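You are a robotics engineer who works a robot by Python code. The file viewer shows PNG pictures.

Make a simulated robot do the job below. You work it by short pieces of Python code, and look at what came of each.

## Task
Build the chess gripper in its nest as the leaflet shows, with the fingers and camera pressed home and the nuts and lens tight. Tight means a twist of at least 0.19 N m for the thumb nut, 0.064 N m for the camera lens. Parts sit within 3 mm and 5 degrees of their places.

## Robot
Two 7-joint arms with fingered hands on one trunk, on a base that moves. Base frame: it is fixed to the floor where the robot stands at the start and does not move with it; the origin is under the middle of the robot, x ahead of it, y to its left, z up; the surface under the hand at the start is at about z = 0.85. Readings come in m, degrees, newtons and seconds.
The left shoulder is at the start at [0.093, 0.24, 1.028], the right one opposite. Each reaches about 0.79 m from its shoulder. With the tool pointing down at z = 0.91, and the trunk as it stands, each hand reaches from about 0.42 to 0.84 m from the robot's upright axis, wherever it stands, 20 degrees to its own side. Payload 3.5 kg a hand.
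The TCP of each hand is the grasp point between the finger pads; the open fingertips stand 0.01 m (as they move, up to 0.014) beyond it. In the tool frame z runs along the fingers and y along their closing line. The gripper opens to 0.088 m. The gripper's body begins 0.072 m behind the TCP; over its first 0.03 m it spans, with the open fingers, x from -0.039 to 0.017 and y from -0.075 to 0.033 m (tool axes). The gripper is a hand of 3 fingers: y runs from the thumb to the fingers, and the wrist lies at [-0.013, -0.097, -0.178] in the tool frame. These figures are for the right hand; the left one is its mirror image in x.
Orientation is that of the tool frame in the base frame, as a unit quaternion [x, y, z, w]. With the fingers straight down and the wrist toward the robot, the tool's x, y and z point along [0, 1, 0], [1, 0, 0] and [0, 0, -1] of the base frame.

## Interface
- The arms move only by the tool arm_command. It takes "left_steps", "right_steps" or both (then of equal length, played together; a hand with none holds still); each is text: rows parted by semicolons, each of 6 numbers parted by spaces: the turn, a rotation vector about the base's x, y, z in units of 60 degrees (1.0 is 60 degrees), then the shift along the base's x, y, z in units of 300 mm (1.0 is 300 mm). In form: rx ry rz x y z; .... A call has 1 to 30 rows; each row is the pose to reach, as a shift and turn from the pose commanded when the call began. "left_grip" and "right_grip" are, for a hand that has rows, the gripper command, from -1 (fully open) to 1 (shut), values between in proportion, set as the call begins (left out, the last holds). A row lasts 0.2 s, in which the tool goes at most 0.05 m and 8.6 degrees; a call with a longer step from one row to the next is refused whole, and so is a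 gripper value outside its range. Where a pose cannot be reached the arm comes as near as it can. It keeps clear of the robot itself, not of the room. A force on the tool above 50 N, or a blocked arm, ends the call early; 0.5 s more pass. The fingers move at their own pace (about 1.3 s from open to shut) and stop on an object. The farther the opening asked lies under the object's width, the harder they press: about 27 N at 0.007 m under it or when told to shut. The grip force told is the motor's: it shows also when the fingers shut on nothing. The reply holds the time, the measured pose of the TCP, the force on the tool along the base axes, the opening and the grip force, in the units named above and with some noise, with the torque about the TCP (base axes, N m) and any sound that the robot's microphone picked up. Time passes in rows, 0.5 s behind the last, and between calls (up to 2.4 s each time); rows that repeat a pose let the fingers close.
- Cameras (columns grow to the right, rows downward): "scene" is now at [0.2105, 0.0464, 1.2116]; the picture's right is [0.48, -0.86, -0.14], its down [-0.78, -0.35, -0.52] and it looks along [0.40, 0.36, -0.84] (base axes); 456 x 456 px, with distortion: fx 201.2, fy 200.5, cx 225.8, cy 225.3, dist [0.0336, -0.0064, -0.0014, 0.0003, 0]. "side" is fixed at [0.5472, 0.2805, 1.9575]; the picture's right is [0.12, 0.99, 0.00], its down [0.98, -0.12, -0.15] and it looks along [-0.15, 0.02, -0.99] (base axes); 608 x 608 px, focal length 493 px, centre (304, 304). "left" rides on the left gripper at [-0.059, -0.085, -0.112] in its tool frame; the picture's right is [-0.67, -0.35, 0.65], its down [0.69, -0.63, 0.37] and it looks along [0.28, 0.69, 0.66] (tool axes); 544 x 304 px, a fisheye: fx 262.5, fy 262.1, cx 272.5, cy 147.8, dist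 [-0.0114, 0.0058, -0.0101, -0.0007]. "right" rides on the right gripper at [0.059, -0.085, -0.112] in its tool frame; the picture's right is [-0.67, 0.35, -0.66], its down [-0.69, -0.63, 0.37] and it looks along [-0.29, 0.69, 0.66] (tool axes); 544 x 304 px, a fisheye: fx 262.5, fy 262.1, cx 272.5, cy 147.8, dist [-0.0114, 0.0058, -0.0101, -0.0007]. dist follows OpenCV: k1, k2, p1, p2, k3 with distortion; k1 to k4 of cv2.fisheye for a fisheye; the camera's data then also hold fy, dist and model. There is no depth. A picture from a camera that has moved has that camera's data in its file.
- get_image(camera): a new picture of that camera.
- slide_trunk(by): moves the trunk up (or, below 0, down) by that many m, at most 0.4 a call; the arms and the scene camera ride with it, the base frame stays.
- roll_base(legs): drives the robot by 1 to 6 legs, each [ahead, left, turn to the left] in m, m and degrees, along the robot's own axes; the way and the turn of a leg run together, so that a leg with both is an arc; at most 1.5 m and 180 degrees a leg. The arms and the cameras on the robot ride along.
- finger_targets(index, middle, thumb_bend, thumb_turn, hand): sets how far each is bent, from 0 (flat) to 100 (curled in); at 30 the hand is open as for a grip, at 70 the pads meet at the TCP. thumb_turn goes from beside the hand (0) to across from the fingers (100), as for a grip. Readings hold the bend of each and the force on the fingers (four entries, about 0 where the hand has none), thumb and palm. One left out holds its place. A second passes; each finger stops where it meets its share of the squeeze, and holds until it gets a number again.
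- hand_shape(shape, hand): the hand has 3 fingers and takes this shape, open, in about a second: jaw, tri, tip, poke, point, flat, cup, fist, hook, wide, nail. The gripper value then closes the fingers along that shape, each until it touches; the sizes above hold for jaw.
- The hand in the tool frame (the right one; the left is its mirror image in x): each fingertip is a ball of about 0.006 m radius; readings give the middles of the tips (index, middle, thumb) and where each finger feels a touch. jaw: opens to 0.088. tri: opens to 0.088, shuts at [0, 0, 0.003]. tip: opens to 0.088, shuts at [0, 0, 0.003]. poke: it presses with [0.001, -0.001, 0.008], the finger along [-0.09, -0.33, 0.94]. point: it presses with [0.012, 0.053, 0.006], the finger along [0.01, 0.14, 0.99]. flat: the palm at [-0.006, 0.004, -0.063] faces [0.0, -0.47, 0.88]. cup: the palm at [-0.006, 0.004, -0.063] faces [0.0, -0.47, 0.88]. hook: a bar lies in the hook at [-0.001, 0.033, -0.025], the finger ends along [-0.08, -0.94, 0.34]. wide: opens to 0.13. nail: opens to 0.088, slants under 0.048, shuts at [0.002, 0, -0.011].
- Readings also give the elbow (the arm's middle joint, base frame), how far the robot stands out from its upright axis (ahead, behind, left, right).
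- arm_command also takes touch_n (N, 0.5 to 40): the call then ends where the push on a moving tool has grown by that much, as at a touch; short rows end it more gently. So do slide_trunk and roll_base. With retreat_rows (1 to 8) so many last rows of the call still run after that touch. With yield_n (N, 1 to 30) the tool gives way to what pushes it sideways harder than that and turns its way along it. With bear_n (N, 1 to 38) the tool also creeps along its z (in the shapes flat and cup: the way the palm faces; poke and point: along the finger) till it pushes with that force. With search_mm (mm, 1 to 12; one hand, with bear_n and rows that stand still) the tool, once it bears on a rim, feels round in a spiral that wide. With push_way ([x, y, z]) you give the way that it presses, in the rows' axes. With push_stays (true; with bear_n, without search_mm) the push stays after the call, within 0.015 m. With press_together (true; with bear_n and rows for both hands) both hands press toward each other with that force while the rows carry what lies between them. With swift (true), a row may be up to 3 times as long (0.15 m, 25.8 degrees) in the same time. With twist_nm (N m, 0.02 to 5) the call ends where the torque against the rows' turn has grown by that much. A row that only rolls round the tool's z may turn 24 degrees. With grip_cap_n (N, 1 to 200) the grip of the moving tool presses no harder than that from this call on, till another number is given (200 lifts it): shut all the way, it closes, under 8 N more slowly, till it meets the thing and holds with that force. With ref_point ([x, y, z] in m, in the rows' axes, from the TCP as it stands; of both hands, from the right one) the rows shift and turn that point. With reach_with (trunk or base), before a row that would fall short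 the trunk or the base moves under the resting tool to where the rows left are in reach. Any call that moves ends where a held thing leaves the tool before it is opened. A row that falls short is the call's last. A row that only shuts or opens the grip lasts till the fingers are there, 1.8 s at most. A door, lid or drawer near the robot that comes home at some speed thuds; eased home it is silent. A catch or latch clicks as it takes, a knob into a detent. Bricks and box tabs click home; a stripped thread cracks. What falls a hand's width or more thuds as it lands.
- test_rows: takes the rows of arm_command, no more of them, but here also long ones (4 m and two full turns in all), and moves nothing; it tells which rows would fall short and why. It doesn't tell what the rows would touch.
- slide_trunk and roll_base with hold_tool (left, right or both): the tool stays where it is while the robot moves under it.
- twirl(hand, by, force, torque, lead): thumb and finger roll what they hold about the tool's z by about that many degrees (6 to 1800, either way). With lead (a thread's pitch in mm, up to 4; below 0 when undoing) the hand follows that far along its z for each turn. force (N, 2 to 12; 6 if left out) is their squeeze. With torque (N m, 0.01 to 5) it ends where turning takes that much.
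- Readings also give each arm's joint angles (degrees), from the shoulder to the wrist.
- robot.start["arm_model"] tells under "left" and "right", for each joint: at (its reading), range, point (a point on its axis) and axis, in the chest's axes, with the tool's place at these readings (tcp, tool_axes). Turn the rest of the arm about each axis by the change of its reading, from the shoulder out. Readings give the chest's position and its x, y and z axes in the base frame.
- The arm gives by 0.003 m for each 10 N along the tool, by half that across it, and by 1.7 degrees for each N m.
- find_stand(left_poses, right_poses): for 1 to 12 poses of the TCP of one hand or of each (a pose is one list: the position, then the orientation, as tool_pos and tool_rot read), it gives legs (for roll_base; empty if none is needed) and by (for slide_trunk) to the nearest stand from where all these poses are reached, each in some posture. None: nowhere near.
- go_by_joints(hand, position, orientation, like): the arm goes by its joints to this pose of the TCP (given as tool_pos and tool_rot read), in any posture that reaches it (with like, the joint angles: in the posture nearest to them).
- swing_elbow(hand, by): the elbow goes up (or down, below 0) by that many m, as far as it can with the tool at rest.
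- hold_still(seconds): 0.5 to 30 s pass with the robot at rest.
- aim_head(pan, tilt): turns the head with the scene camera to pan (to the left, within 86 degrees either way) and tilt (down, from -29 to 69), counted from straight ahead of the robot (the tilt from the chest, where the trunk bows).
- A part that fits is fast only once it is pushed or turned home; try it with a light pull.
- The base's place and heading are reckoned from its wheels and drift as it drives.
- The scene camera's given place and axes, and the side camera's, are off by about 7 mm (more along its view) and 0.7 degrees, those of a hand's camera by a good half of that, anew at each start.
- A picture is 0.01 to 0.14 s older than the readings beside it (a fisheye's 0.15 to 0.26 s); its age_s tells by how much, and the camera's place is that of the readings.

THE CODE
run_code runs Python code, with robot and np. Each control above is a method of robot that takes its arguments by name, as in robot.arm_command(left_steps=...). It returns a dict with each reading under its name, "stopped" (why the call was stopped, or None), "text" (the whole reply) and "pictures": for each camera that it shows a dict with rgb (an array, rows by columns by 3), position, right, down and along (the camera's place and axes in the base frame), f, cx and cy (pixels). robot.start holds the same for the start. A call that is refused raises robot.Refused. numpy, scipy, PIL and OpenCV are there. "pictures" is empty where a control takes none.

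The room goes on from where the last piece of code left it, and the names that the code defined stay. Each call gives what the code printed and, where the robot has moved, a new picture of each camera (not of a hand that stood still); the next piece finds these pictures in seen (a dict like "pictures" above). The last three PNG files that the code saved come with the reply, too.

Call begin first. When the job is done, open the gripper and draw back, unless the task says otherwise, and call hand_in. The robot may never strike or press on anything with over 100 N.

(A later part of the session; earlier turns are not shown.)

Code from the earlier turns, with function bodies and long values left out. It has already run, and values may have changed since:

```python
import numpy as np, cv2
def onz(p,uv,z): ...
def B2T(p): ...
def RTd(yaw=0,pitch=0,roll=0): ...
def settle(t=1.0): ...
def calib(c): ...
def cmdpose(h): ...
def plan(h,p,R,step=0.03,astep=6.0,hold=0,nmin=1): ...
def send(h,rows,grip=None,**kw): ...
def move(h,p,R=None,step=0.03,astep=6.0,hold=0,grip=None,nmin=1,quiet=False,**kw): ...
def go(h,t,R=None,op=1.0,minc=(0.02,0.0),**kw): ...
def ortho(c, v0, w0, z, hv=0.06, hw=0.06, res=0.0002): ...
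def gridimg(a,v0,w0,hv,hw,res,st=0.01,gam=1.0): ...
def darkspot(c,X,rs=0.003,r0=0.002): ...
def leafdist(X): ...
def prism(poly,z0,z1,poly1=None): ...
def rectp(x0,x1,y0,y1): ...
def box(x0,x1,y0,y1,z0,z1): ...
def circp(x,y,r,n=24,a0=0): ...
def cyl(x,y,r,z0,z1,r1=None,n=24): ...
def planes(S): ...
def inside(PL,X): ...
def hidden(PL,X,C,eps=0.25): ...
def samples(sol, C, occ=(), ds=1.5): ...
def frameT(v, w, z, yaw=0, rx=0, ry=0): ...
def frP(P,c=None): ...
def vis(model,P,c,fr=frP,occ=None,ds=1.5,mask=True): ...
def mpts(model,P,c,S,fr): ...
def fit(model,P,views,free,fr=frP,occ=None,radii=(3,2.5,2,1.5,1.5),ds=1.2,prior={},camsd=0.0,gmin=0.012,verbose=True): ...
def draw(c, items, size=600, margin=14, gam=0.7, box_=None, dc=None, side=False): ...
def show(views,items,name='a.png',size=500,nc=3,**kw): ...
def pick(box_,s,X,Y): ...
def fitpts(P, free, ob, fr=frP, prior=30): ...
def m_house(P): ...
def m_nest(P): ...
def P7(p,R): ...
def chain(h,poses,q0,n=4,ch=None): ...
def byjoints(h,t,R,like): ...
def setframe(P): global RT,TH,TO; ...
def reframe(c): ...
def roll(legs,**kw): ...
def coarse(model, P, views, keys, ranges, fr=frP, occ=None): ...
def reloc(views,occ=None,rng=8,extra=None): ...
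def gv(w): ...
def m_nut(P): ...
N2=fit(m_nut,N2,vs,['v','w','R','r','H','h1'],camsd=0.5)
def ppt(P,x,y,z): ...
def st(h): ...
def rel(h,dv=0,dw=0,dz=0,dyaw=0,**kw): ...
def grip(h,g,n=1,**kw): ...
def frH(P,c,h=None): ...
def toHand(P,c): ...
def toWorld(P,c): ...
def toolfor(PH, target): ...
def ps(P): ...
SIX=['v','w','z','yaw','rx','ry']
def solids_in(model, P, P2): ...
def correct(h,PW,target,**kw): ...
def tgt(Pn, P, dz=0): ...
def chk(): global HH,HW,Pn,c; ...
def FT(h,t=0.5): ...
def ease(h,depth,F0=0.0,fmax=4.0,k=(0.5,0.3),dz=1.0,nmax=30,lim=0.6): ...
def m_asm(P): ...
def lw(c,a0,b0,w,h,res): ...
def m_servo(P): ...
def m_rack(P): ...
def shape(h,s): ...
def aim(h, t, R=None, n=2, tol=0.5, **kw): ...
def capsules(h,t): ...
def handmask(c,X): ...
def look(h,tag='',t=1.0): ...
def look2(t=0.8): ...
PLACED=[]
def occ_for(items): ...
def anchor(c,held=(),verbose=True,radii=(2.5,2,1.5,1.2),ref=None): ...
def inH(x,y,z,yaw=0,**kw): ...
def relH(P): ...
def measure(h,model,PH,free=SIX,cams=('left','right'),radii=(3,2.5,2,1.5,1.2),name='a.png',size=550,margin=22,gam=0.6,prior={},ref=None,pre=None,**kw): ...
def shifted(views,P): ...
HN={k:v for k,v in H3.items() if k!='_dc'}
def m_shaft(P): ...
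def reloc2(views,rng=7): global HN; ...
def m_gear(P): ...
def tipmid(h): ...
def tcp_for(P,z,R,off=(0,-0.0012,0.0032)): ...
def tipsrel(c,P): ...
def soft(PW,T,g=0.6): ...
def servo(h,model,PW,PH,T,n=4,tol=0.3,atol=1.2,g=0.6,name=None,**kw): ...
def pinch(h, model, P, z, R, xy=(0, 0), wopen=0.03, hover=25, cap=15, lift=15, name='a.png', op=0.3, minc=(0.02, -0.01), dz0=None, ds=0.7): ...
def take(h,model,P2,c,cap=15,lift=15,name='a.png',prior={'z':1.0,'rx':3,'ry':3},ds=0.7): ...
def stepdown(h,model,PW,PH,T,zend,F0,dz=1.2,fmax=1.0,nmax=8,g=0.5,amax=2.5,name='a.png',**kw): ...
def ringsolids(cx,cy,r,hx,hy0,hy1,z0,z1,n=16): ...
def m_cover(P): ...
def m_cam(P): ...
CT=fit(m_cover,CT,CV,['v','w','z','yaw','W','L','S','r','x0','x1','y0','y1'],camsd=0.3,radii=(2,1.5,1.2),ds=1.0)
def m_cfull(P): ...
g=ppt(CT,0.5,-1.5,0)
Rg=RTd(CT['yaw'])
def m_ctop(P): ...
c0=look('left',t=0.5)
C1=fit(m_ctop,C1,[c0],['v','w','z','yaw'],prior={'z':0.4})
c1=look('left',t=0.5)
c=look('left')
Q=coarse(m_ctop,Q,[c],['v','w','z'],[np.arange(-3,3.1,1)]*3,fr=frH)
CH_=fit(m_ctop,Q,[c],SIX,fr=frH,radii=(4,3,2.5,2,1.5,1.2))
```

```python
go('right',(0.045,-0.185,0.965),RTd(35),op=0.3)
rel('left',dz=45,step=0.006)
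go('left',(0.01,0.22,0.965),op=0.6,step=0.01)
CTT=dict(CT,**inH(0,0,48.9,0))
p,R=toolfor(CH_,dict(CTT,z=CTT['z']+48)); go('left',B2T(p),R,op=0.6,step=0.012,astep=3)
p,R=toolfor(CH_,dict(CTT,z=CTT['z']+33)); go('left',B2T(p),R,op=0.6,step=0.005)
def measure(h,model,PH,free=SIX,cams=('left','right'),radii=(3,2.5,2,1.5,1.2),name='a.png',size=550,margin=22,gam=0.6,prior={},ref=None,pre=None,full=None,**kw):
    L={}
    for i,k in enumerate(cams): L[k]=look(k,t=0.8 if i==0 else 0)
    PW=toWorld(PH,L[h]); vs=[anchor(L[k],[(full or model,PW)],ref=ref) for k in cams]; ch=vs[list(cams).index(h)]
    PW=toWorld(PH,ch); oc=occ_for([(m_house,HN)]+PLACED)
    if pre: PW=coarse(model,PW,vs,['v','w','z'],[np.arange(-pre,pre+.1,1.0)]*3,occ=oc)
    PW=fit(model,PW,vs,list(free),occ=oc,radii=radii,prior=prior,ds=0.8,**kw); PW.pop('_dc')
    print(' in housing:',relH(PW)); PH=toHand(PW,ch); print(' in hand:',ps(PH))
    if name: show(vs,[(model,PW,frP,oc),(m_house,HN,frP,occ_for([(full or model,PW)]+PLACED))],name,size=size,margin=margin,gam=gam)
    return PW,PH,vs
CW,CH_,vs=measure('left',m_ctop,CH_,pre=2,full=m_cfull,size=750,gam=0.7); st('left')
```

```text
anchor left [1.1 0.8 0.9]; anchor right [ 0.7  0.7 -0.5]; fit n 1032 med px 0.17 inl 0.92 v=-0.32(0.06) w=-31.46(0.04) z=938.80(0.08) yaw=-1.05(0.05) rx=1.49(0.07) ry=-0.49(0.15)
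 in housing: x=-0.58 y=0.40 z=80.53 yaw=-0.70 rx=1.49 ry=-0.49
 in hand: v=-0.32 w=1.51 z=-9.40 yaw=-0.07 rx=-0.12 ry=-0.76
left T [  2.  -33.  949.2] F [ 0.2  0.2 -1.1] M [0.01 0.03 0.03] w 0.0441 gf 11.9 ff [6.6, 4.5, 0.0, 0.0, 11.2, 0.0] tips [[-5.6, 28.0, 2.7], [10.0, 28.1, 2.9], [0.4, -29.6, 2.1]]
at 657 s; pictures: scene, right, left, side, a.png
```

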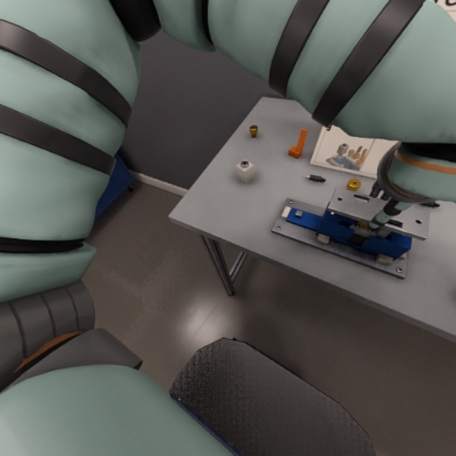

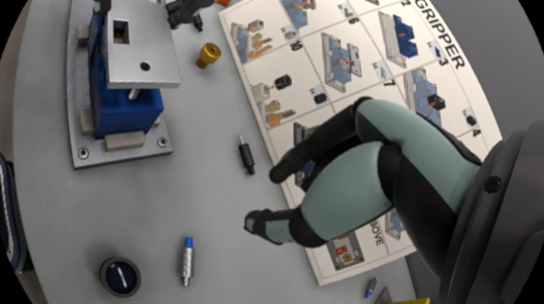

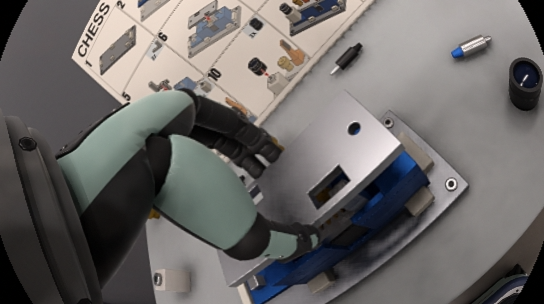

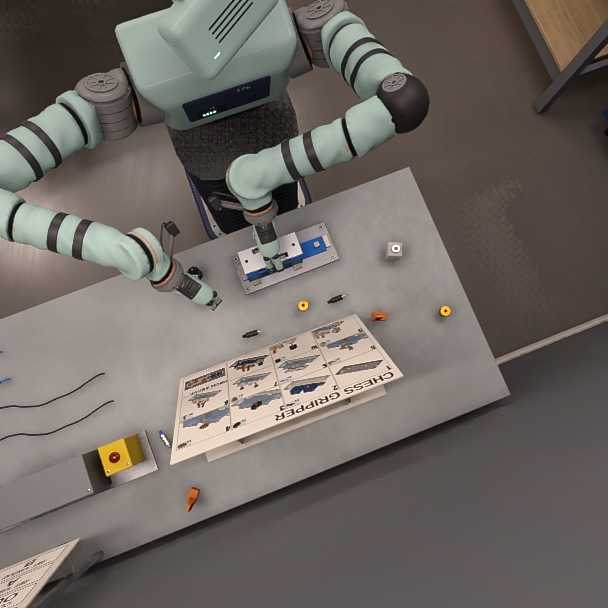

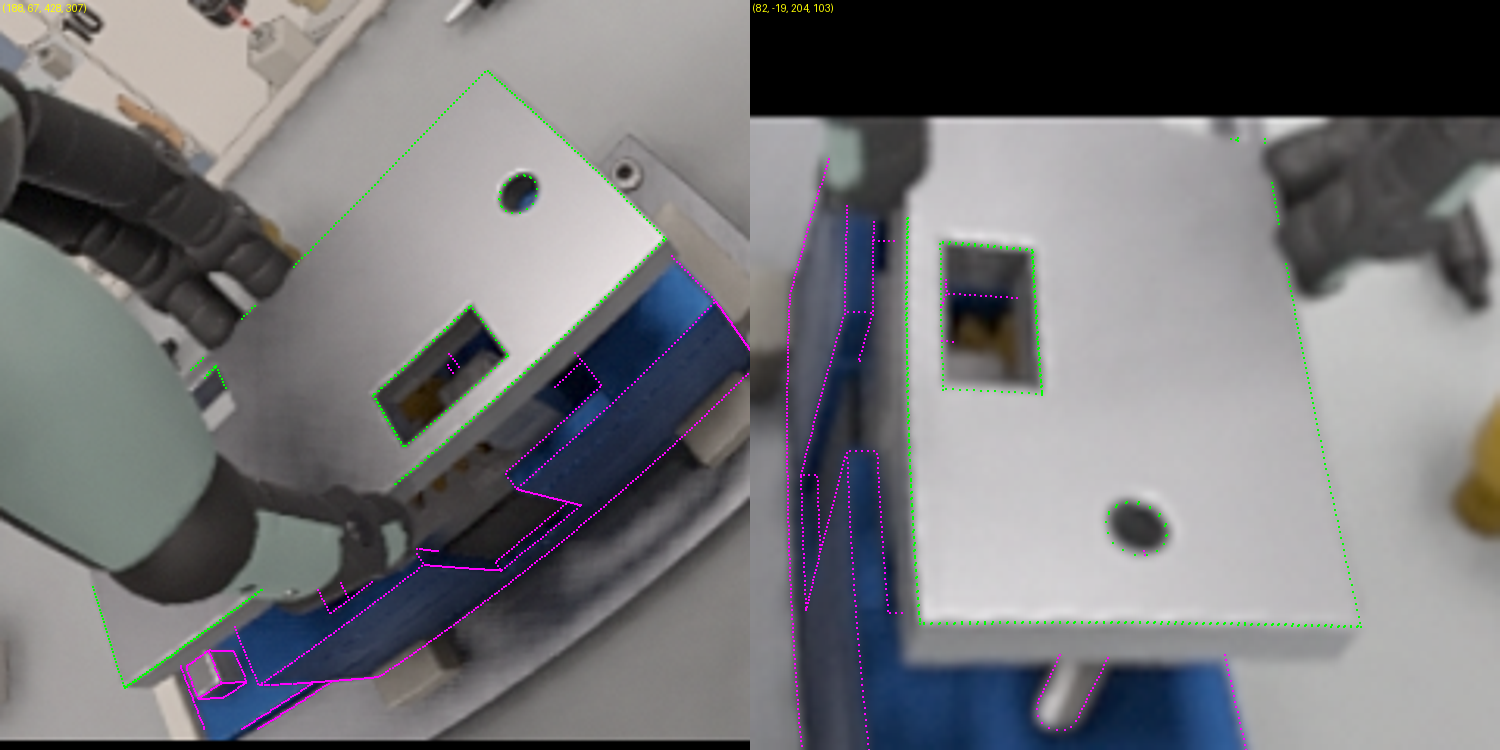

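```python
CW,CH_,vs=servo('left',m_ctop,CW,CH_,dict(CTT,z=CTT['z']+27.5),n=4,atol=0.4,g=0.7,tol=0.35,full=m_cfull)
CW,CH_,vs=stepdown('left',m_ctop,CW,CH_,CTT,CTT['z']+19.5,-1.1,nmax=7,fmax=1.0,amax=1.5,full=m_cfull)
```

```text
anchor left [-0.4  0.9  0.6]; anchor right [ 0.8  1.  -0.4];  in housing: x=0.08 y=-0.23 z=76.56 yaw=-0.12 rx=0.59 ry=-0.20
 in hand: v=-0.44 w=1.42 z=-9.35 yaw=-0.08 rx=-0.03 ry=-0.61
anchor left [ 0.3  0.1 -0.1]; anchor right [ 0.8  1.2 -0.4];  in housing: x=-0.44 y=-0.40 z=75.48 yaw=0.82 rx=0.43 ry=0.38
 in hand: v=-0.01 w=1.02 z=-9.59 yaw=0.84 rx=0.04 ry=-0.45
anchor left [ 0.1 -0.6  0.3]; anchor right [ 0.8  0.5 -0.8];  in housing: x=0.47 y=0.36 z=77.02 yaw=-0.61 rx=-0.74 ry=-0.29
 in hand: v=-0.34 w=1.35 z=-9.01 yaw=-0.07 rx=-0.62 ry=-0.89
anchor left [-0.1  0.   0.5]; anchor right [ 0.8  1.1 -0.4];  in housing: x=0.12 y=-0.04 z=76.66 yaw=0.14 rx=0.38 ry=0.49
 in hand: v=-0.16 w=1.32 z=-9.78 yaw=0.18 rx=0.13 ry=-0.44
anchor left [-0.  -0.1  0.2]; anchor right [ 0.8  1.3 -0.4];  in housing: x=0.07 y=0.10 z=74.68 yaw=0.15 rx=0.44 ry=0.54
 in hand: v=-0.19 w=1.31 z=-9.80 yaw=0.21 rx=0.21 ry=-0.38
   F [ 0.   0.1 -0.8]
anchor left [-0.2 -0.2 -0.2]; anchor right [ 0.8  1.3 -0.3];  in housing: x=0.40 y=0.06 z=73.84 yaw=1.63 rx=0.55 ry=0.30
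 in hand: v=0.15 w=1.13 z=-9.75 yaw=1.68 rx=0.28 ry=-0.66
   F [-0.2 -0.3 -1.5]
anchor left [ 0.1 -1.2  0.2]; anchor right [ 0.8  1.2 -0.6];  in housing: x=0.11 y=-0.26 z=73.13 yaw=1.08 rx=0.27 ry=0.34
 in hand: v=0.14 w=1.37 z=-9.59 yaw=1.15 rx=0.02 ry=-0.60
   F [ 0.2  0.1 -1.3]
anchor left [ 0.3 -0.6 -0. ]; anchor right [ 0.8  1.2 -0.3];  in housing: x=0.19 y=0.42 z=71.15 yaw=-0.99 rx=-0.14 ry=0.52
 in hand: v=0.28 w=1.96 z=-9.74 yaw=-0.95 rx=-0.35 ry=-0.41
   F [-0.2 -0.1 -1.2]
anchor left [0.4 0.1 1. ]; anchor right [ 0.8  1.2 -0.6];  in housing: x=0.12 y=0.13 z=70.53 yaw=-0.21 rx=-0.19 ry=0.36
 in hand: v=0.35 w=1.54 z=-9.68 yaw=-0.15 rx=-0.41 ry=-0.57
   F [ 0.  -0.  -1.3]
anchor left [0.2 0.4 0.4]; anchor right [ 0.8  1.  -0.6];  in housing: x=0.32 y=-0.55 z=69.23 yaw=0.96 rx=-0.76 ry=0.52
 in hand: v=0.11 w=0.78 z=-9.49 yaw=1.04 rx=-1.02 ry=-0.44
   F [-0.2 -0.2 -1.2]
anchor left [0.4 0.2 0.4]; anchor right [ 0.9  1.3 -0.3];  in housing: x=-0.31 y=0.61 z=68.29 yaw=-0.18 rx=0.87 ry=0.74
 in hand: v=0.19 w=1.68 z=-9.55 yaw=-0.19 rx=0.68 ry=-0.22
   F [ 0.2 -0.  -1.2]
at 672 s; pictures: scene, left, side, a.png
```

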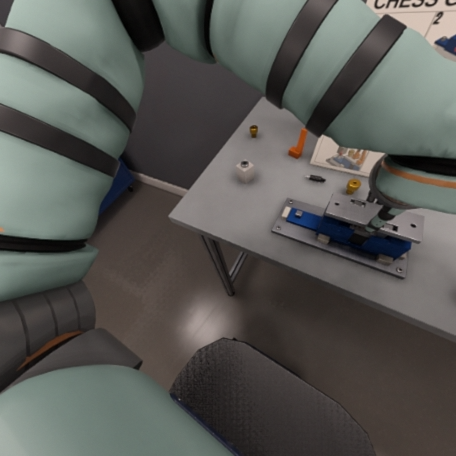

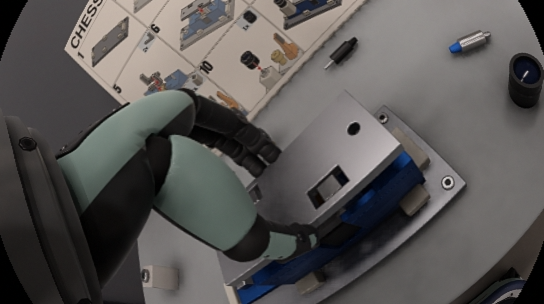

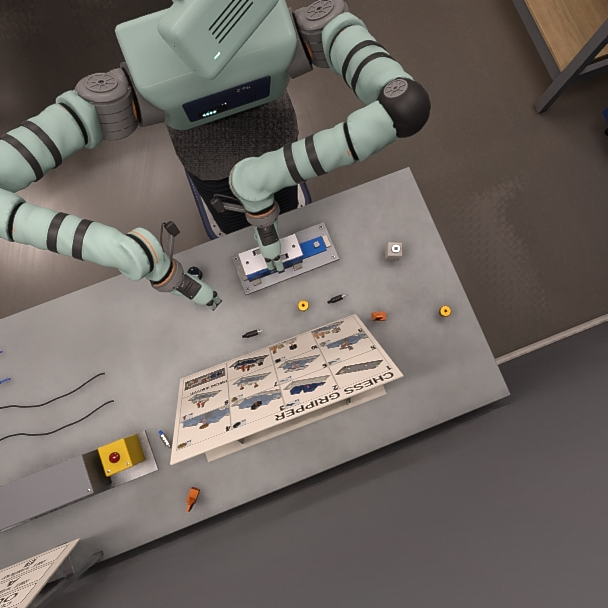

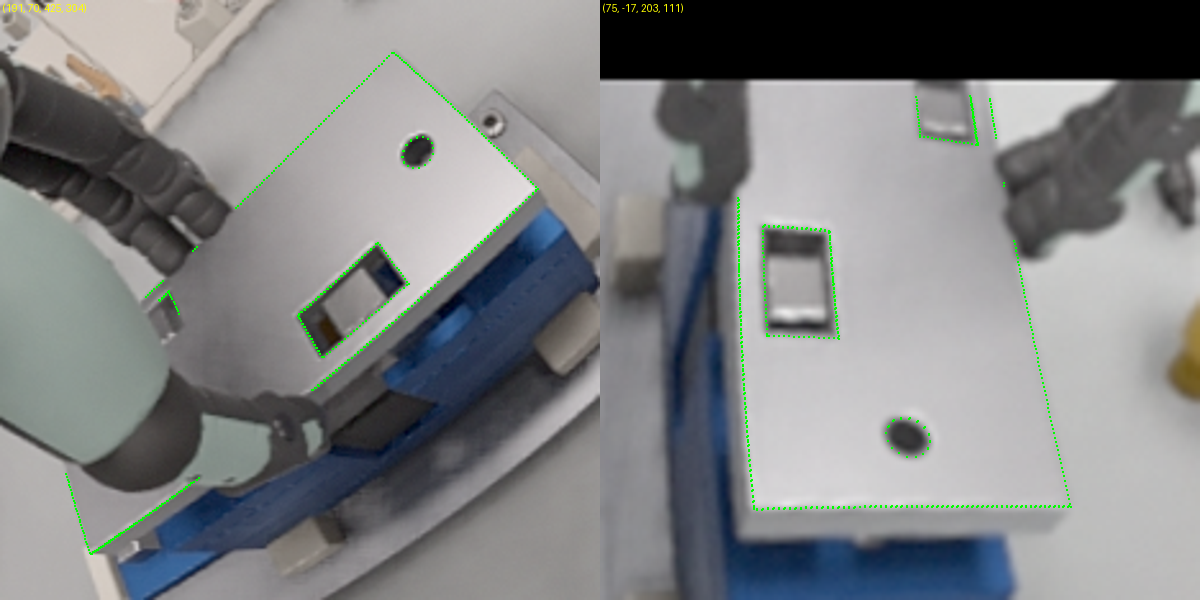

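```python
CW,CH_,vs=stepdown('left',m_ctop,CW,CH_,CTT,CTT['z']+12,-1.2,nmax=7,fmax=0.9,amax=3,full=m_cfull)
```

```text
anchor left [ 0.4 -0.2 -0.3]; anchor right [ 0.9  1.2 -0.7];  in housing: x=-0.03 y=0.15 z=67.53 yaw=0.52 rx=1.39 ry=0.59
 in hand: v=-0.21 w=1.33 z=-9.36 yaw=0.62 rx=1.14 ry=-0.34
   F [-0.  -0.1 -1.5]
anchor left [-0.4  0.4  0.5]; anchor right [ 0.8  1.2 -0.7];  in housing: x=0.14 y=-0.31 z=66.59 yaw=0.75 rx=1.77 ry=0.63
 in hand: v=-0.44 w=1.39 z=-8.96 yaw=0.81 rx=1.57 ry=-0.31
   F [ 0.2  0.1 -1. ]
anchor left [-0.1  0.1  0.3]; anchor right [ 0.8  1.1 -0.5];  in housing: x=-0.20 y=-0.19 z=65.03 yaw=0.92 rx=2.12 ry=1.31
 in hand: v=-0.87 w=1.37 z=-8.55 yaw=1.00 rx=1.86 ry=0.36
   F [-0.2 -0.2 -1.5]
anchor left [ 0.6 -0.7  0.4]; anchor right [ 1.   1.2 -0.7];  in housing: x=-1.07 y=0.08 z=64.41 yaw=1.05 rx=2.34 ry=1.38
 in hand: v=-0.96 w=1.36 z=-8.38 yaw=1.13 rx=2.10 ry=0.43
   F [-0.1  0.1 -1.1]
anchor left [ 0.  -0.5  1. ]; anchor right [ 1.   1.2 -0.8];  in housing: x=-0.67 y=-0.07 z=64.13 yaw=1.23 rx=2.73 ry=1.52
 in hand: v=-1.18 w=1.34 z=-8.05 yaw=1.34 rx=2.47 ry=0.55
   F [ 0.1  0.2 -1.2]
anchor left [ 0.2 -0.2  1.2]; anchor right [ 0.9  1.2 -1. ];  in housing: x=0.68 y=-0.30 z=60.77 yaw=0.12 rx=0.53 ry=0.39
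 in hand: v=-0.30 w=1.26 z=-9.38 yaw=0.22 rx=0.29 ry=-0.59
   F [-0.5  0.2 -1. ]
at 680 s; pictures: scene, left, side, a.png
```

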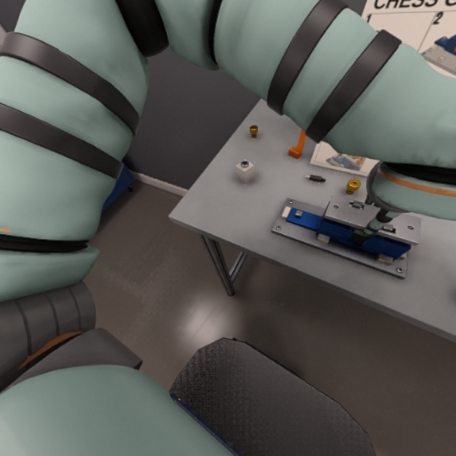

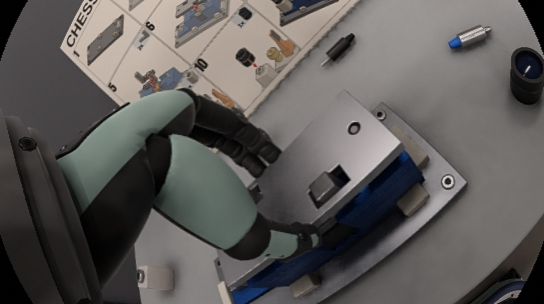

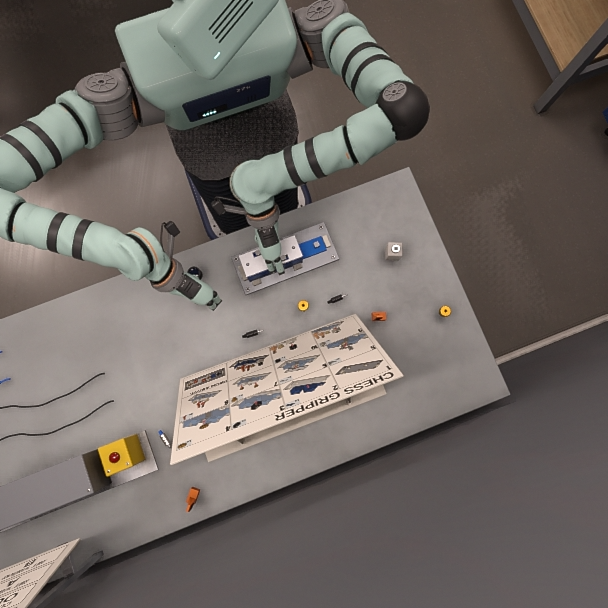

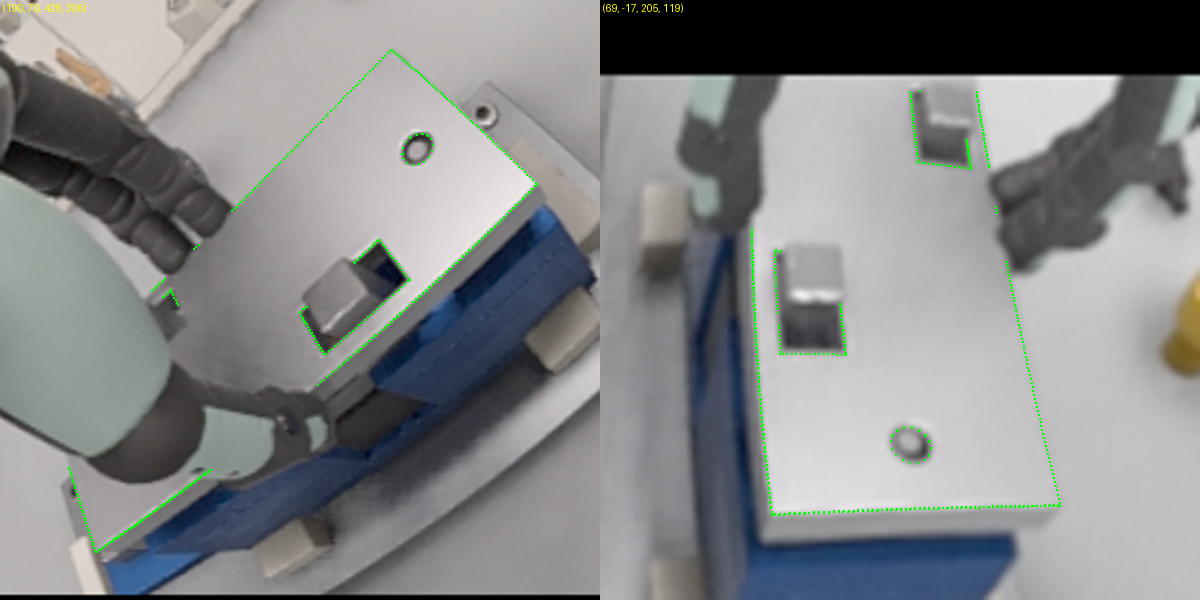

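```python
ease('left',13,F0=-1.2,fmax=1.8,dz=1.5,k=(0.3,0.3),nmax=11)
CW,CH_,vs=measure('left',m_ctop,CH_,full=m_cfull,size=650,gam=0.7); st('left')
```

```text
0 [  0.4 -33.4 928.8] F [-0.2  0.1 -1.1] M [ 0.01 -0.02 -0.01]
1 [  1.  -32.8 926.9] F [-0.   0.4 -1.1] M [0.   0.02 0.01]
2 [  1.3 -33.  924.6] F [-1.  -0.1 -0.9] M [0.01 0.04 0.02]
3 [  1.5 -32.3 923.2] F [-0.  -0.1 -0.8] M [ 0.02 -0.01  0.01]
4 [  1.5 -34.2 922.5] F [-0.5 -0.  -1.5] M [-0.    0.02 -0.03]
5 [  0.6 -32.5 919.1] F [-0.1 -0.1 -1.4] M [ 0.    0.   -0.01]
6 [  0.4 -33.1 917.9] F [-0.2  0.3 -0.6] M [-0.02 -0.03  0.02]
7 [  1.3 -32.9 917.7] F [-0.2 -1.3  2.6] M [-0.   -0.08  0.02]
anchor left [0.1 0.6 0.7]; anchor right [ 0.8  1.  -0.8]; fit n 1015 med px 0.19 inl 0.92 v=0.10(0.06) w=-31.67(0.05) z=909.05(0.08) yaw=-0.45(0.05) rx=0.17(0.07) ry=-0.10(0.14)
 in housing: x=-0.15 y=0.20 z=50.77 yaw=-0.10 rx=0.17 ry=-0.10
 in hand: v=-0.33 w=1.59 z=-8.70 yaw=-0.01 rx=-0.12 ry=-0.79
left T [  1.3 -32.9 917.7] F [ 0.3 -1.   2.4] M [-0.01 -0.06 -0.04] w 0.0437 gf 12.5 ff [7.0, 4.5, 0.1, 0.0, 11.5, 0.1] tips [[-4.6, 27.8, 3.2], [10.1, 28.8, 2.9], [0.1, -28.8, 1.3]]
at 689 s; pictures: scene, left, side, a.png
```

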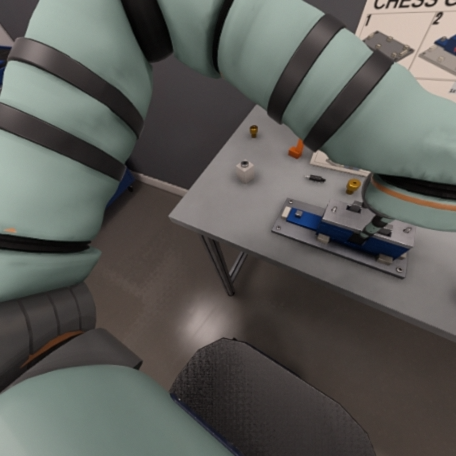

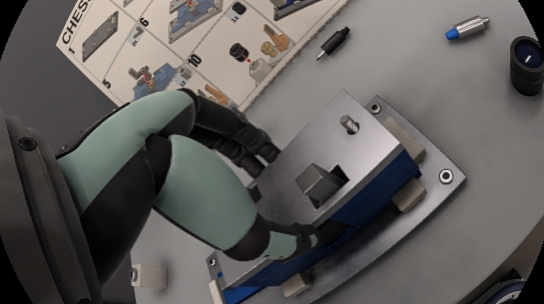

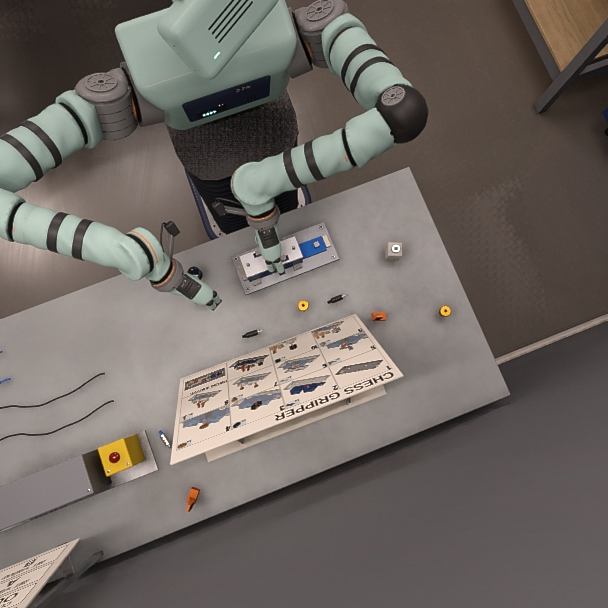

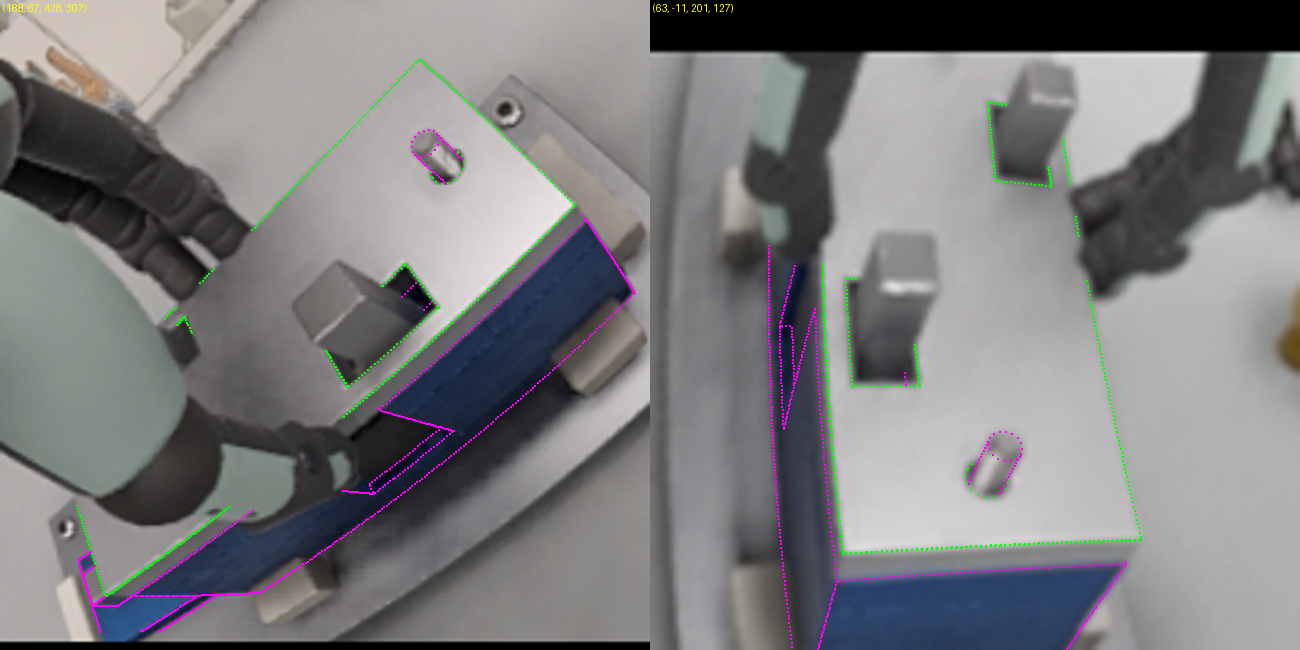

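```python
rel('left',dz=0.7); grip('left',gv(0.062))
rel('left',dz=45,step=0.005,touch_n=3,quiet=False)
go('left',(0.03,0.10,0.975),RTd(-25),op=0.7); a=look('left','cov')
go('left',(0.03,0.17,0.94),RTd(-45,15),op=0.7); a2=look('left','cov')
go('right',(-0.01,-0.08,0.975),RTd(10,15),op=0.3); b=look('right','cov')
CN=dict(CW,rx=0,ry=0)
vs=[anchor(c,[(m_cfull,CN)]) for c in(a,a2,b)]
CN=fit(m_ctop,CN,vs,SIX,occ=occ_for([(m_house,HN)]+PLACED),radii=(2.5,2,1.5,1.2)); CN.pop('_dc'); print(relH(CN))
show(vs,[(m_ctop,CN,frP,occ_for(PLACED)),(m_house,HN,frP,occ_for([(m_cfull,CN)]+PLACED))],size=550,margin=20,side=True)
```

```text
left T [  1.1 -33.3 917.6] F [-0.3 -0.2  0.4] M [ 0.01  0.03 -0.04] w 0.0616 gf 0.0 ff [0.1, 0.0, 0.0, 0.0, 0.0, 0.0] tips [[-4.9, 37.1, 2.7], [9.8, 37.3, 2.3], [0.3, -37.7, 1.8]]
left T [ 0.0012 -0.033   0.962 ] err mm [ 0.1 -0.1 -1.4] ang 0.3 F [0.1 0.1 0.1] w 0.0616 stop: None
anchor left [-0.2  0.1 -0.8]; anchor left [ 0.2 -2.3 -0.5]; anchor right [ 0.2  0.5 -0. ]; fit n 1291 med px 0.18 inl 0.91 v=0.17(0.05) w=-31.74(0.05) z=909.32(0.07) yaw=-0.62(0.05) rx=-0.25(0.07) ry=-0.62(0.13)
x=-0.08 y=0.12 z=51.05 yaw=-0.27 rx=-0.25 ry=-0.62
at 702 s; pictures: scene, right, left, side, a.png
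```

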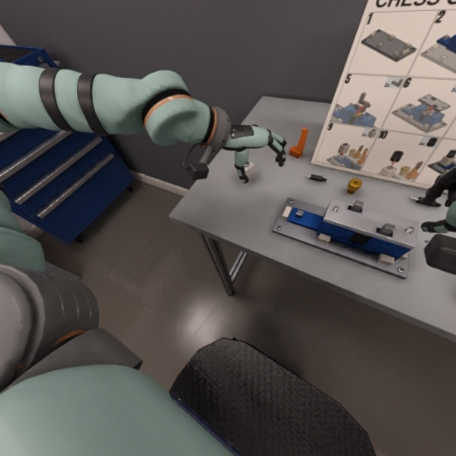

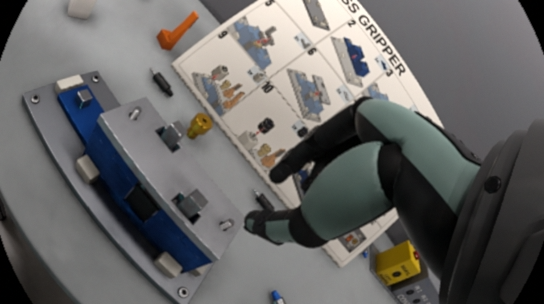

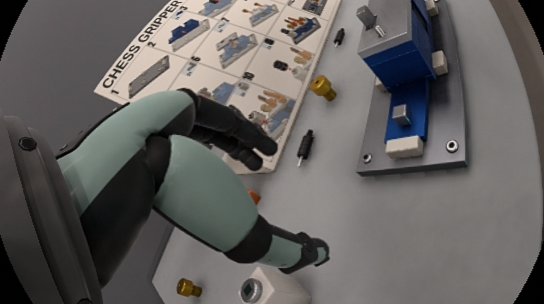

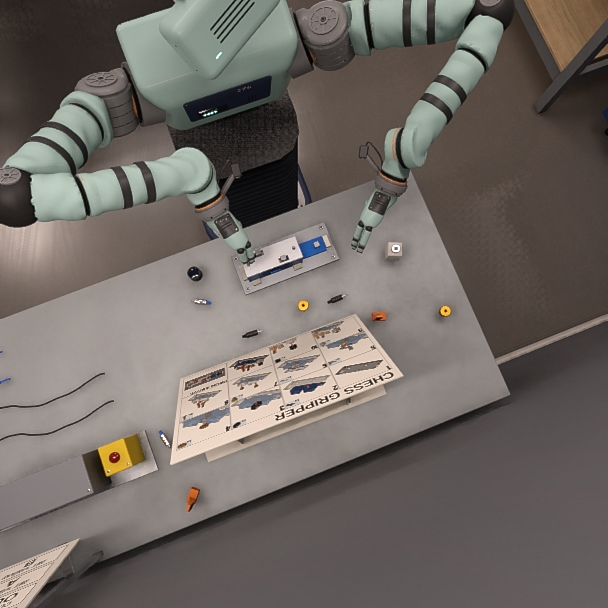

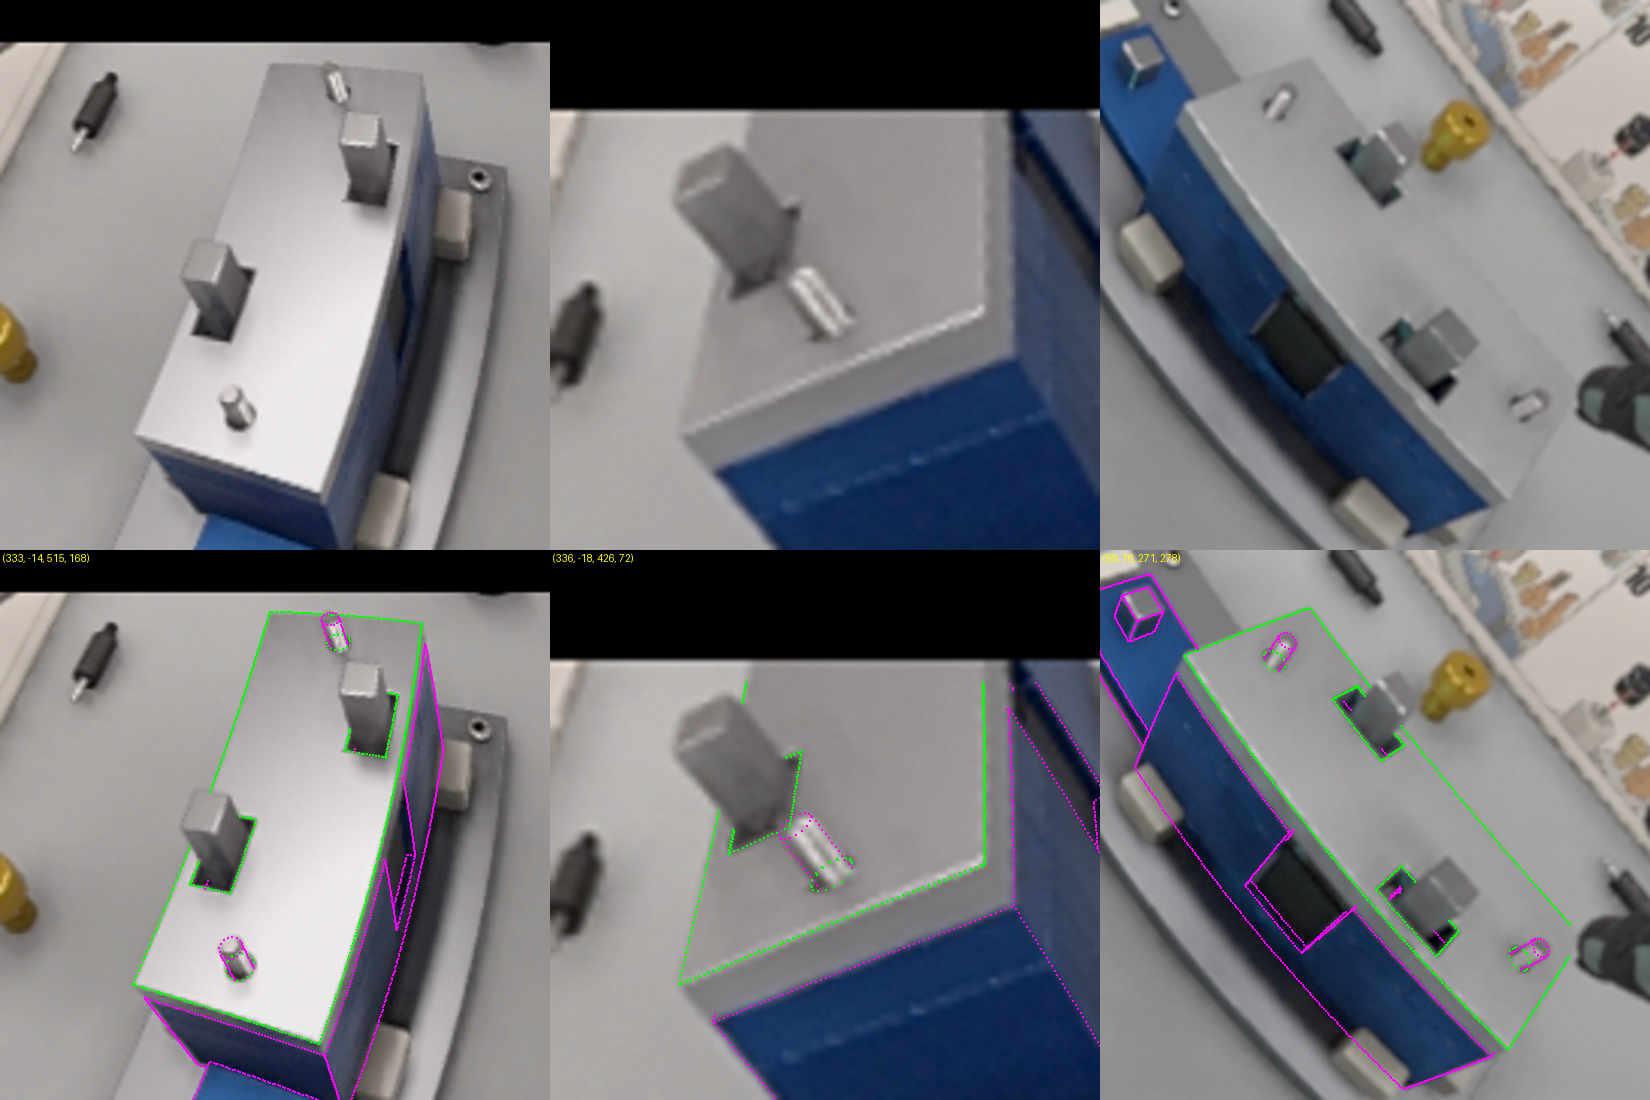

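```python
CN.update(rx=0,ry=0,z=CN['z']-2.0,T=8.0); PLACED.append((m_cfull,CN))
def m_nut(P): return [cyl(0,0,P['R'],P['h1'],P['H']-P['c']),cyl(0,0,P['R'],P['H']-P['c'],P['H'],P['R']-P['c']),cyl(0,0,P['r'],0,P['h1']),cyl(0,0,P['rh'],P['H'],P['H']+0.25,n=16)]
go('left',(0.045,0.115,0.96),RTd(-30),op=0.7,grip=0.8)
t=B2T(onz(b,(201,122.5),0.88))*1000; print(t)
go('right',(0.11,-0.06,0.955),RTd(0),op=0.3); b2=look('right')
a3=look('left',t=0)
N1=dict(N2,v=t[0],w=t[1],c=1.0,rh=3.0); N1.pop('_dc',None)
vs=[b2,a3,a,a2]
N1=coarse(m_nut,N1,vs,['v','w'],[np.arange(-4,4.1,1)]*2)
N1=fit(m_nut,N1,vs,['v','w','R','r','H','h1','rh'],camsd=0.5,ds=0.8); 
show(vs,[(m_nut,N1)],size=380,nc=4,margin=6,side=True); N1.pop('_dc')
```

```text
[112.081   -3.0813 880.    ]
fit n 1120 med px 0.23 inl 0.78 v=119.42(0.35) w=-2.28(0.30) R=12.04(0.05) r=7.37(0.11) H=29.68(0.21) h1=16.46(0.27) rh=2.72(0.13)
 cam shifts [[0.9, -0.1, 0.3], [-0.5, 0.0, -0.5], [-0.2, -0.0, -0.2], [-0.2, 0.2, -0.2]]
at 706 s; pictures: scene, right, left, side, a.png
```

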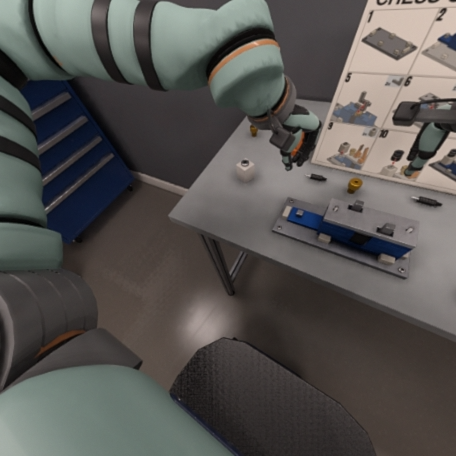

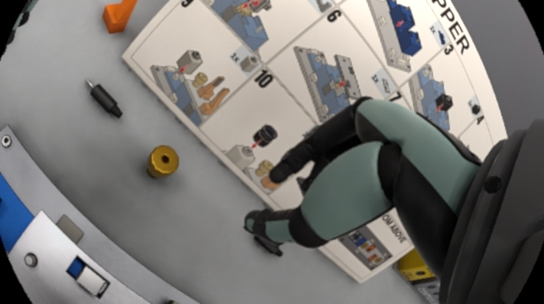

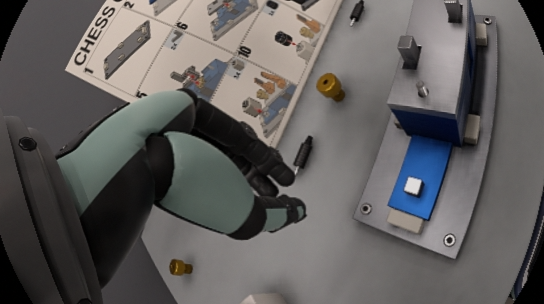

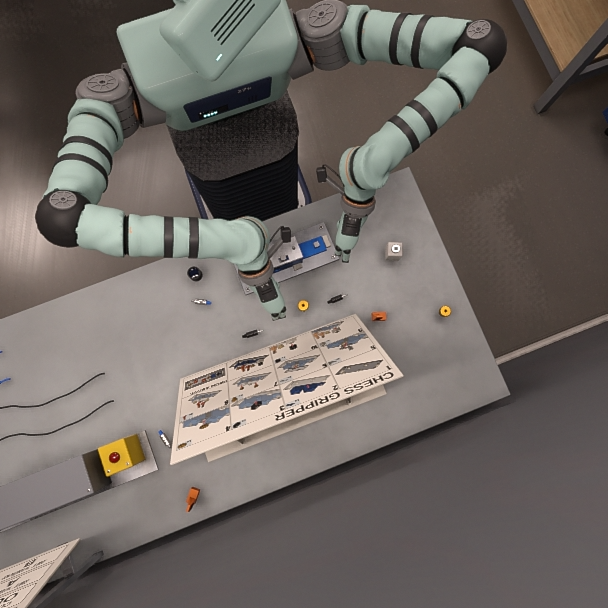

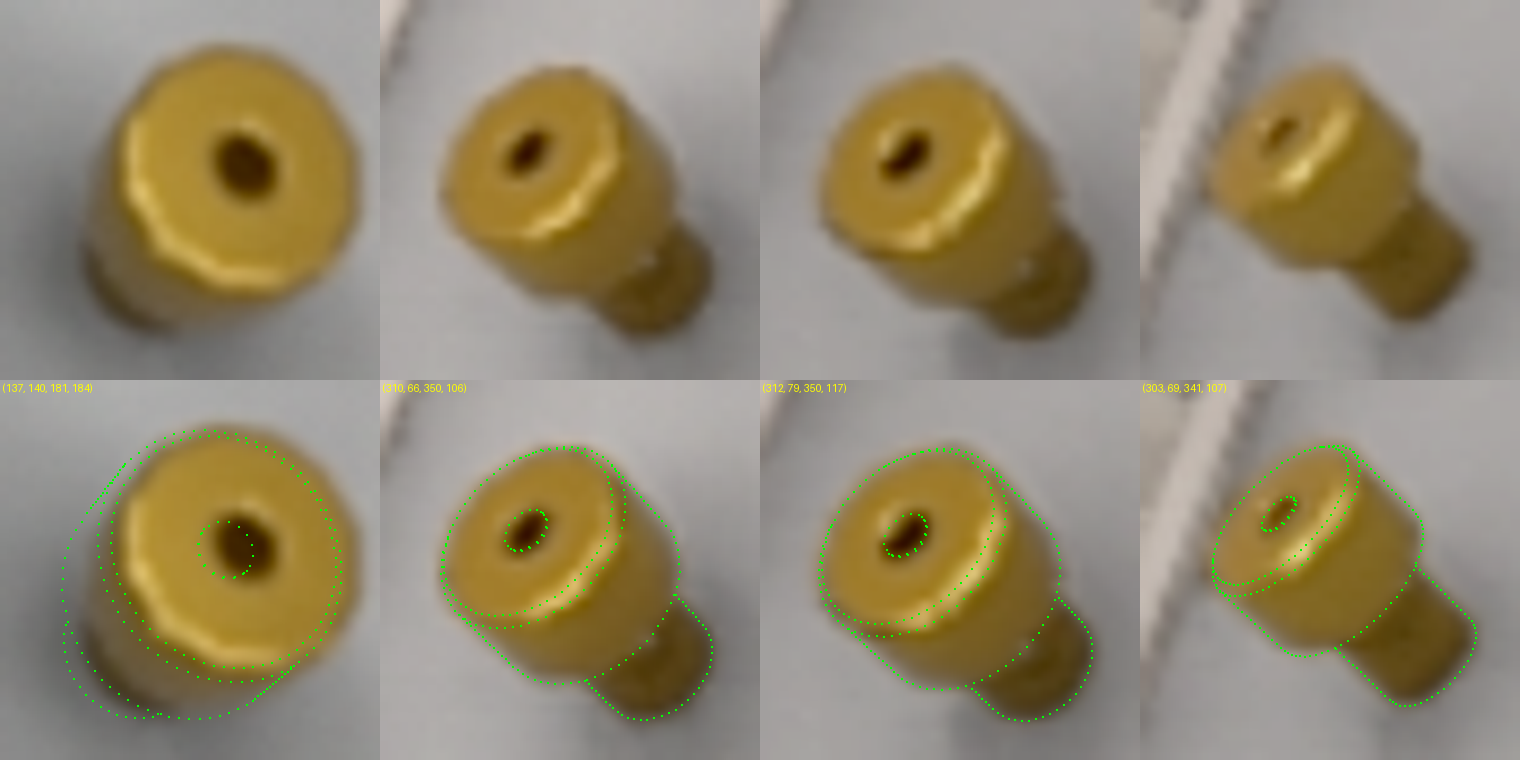

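```python
N1=coarse(m_nut,N1,[b2],['v','w'],[np.arange(-4,4.1,0.5)]*2); N1=fit(m_nut,N1,[b2],['v','w'],ds=0.8); N1.pop('_dc')
go('left',(0.045,0.18,0.97),RTd(-30),op=0.1)
go('right',(0.12,-0.005,0.95),RTd(0),op=0.45,grip=gv(0.040))
P2,c=pinch('right',m_nut,N1,24,RTd(0),wopen=0.040,op=0.45,ds=0.8)
```

```text
fit n 321 med px 0.35 inl 0.70 v=120.42(0.08) w=-3.38(0.07)
Traceback (most recent call last):
  File "code105", line 5, in <module>
    P2,c=pinch('right',m_nut,N1,24,RTd(0),wopen=0.040,op=0.45,ds=0.8)
         ~~~~~^^^^^^^^^^^^^^^^^^^^^^^^^^^^^^^^^^^^^^^^^^^^^^^^^^^^^^^
  File "code80", line 9, in pinch
    P1=fit(model,P,[c],['v','w','yaw'],ds=ds); P1.pop('_dc')
KeyError: 'yaw'
at 711 s; pictures: scene, right, left, side
```

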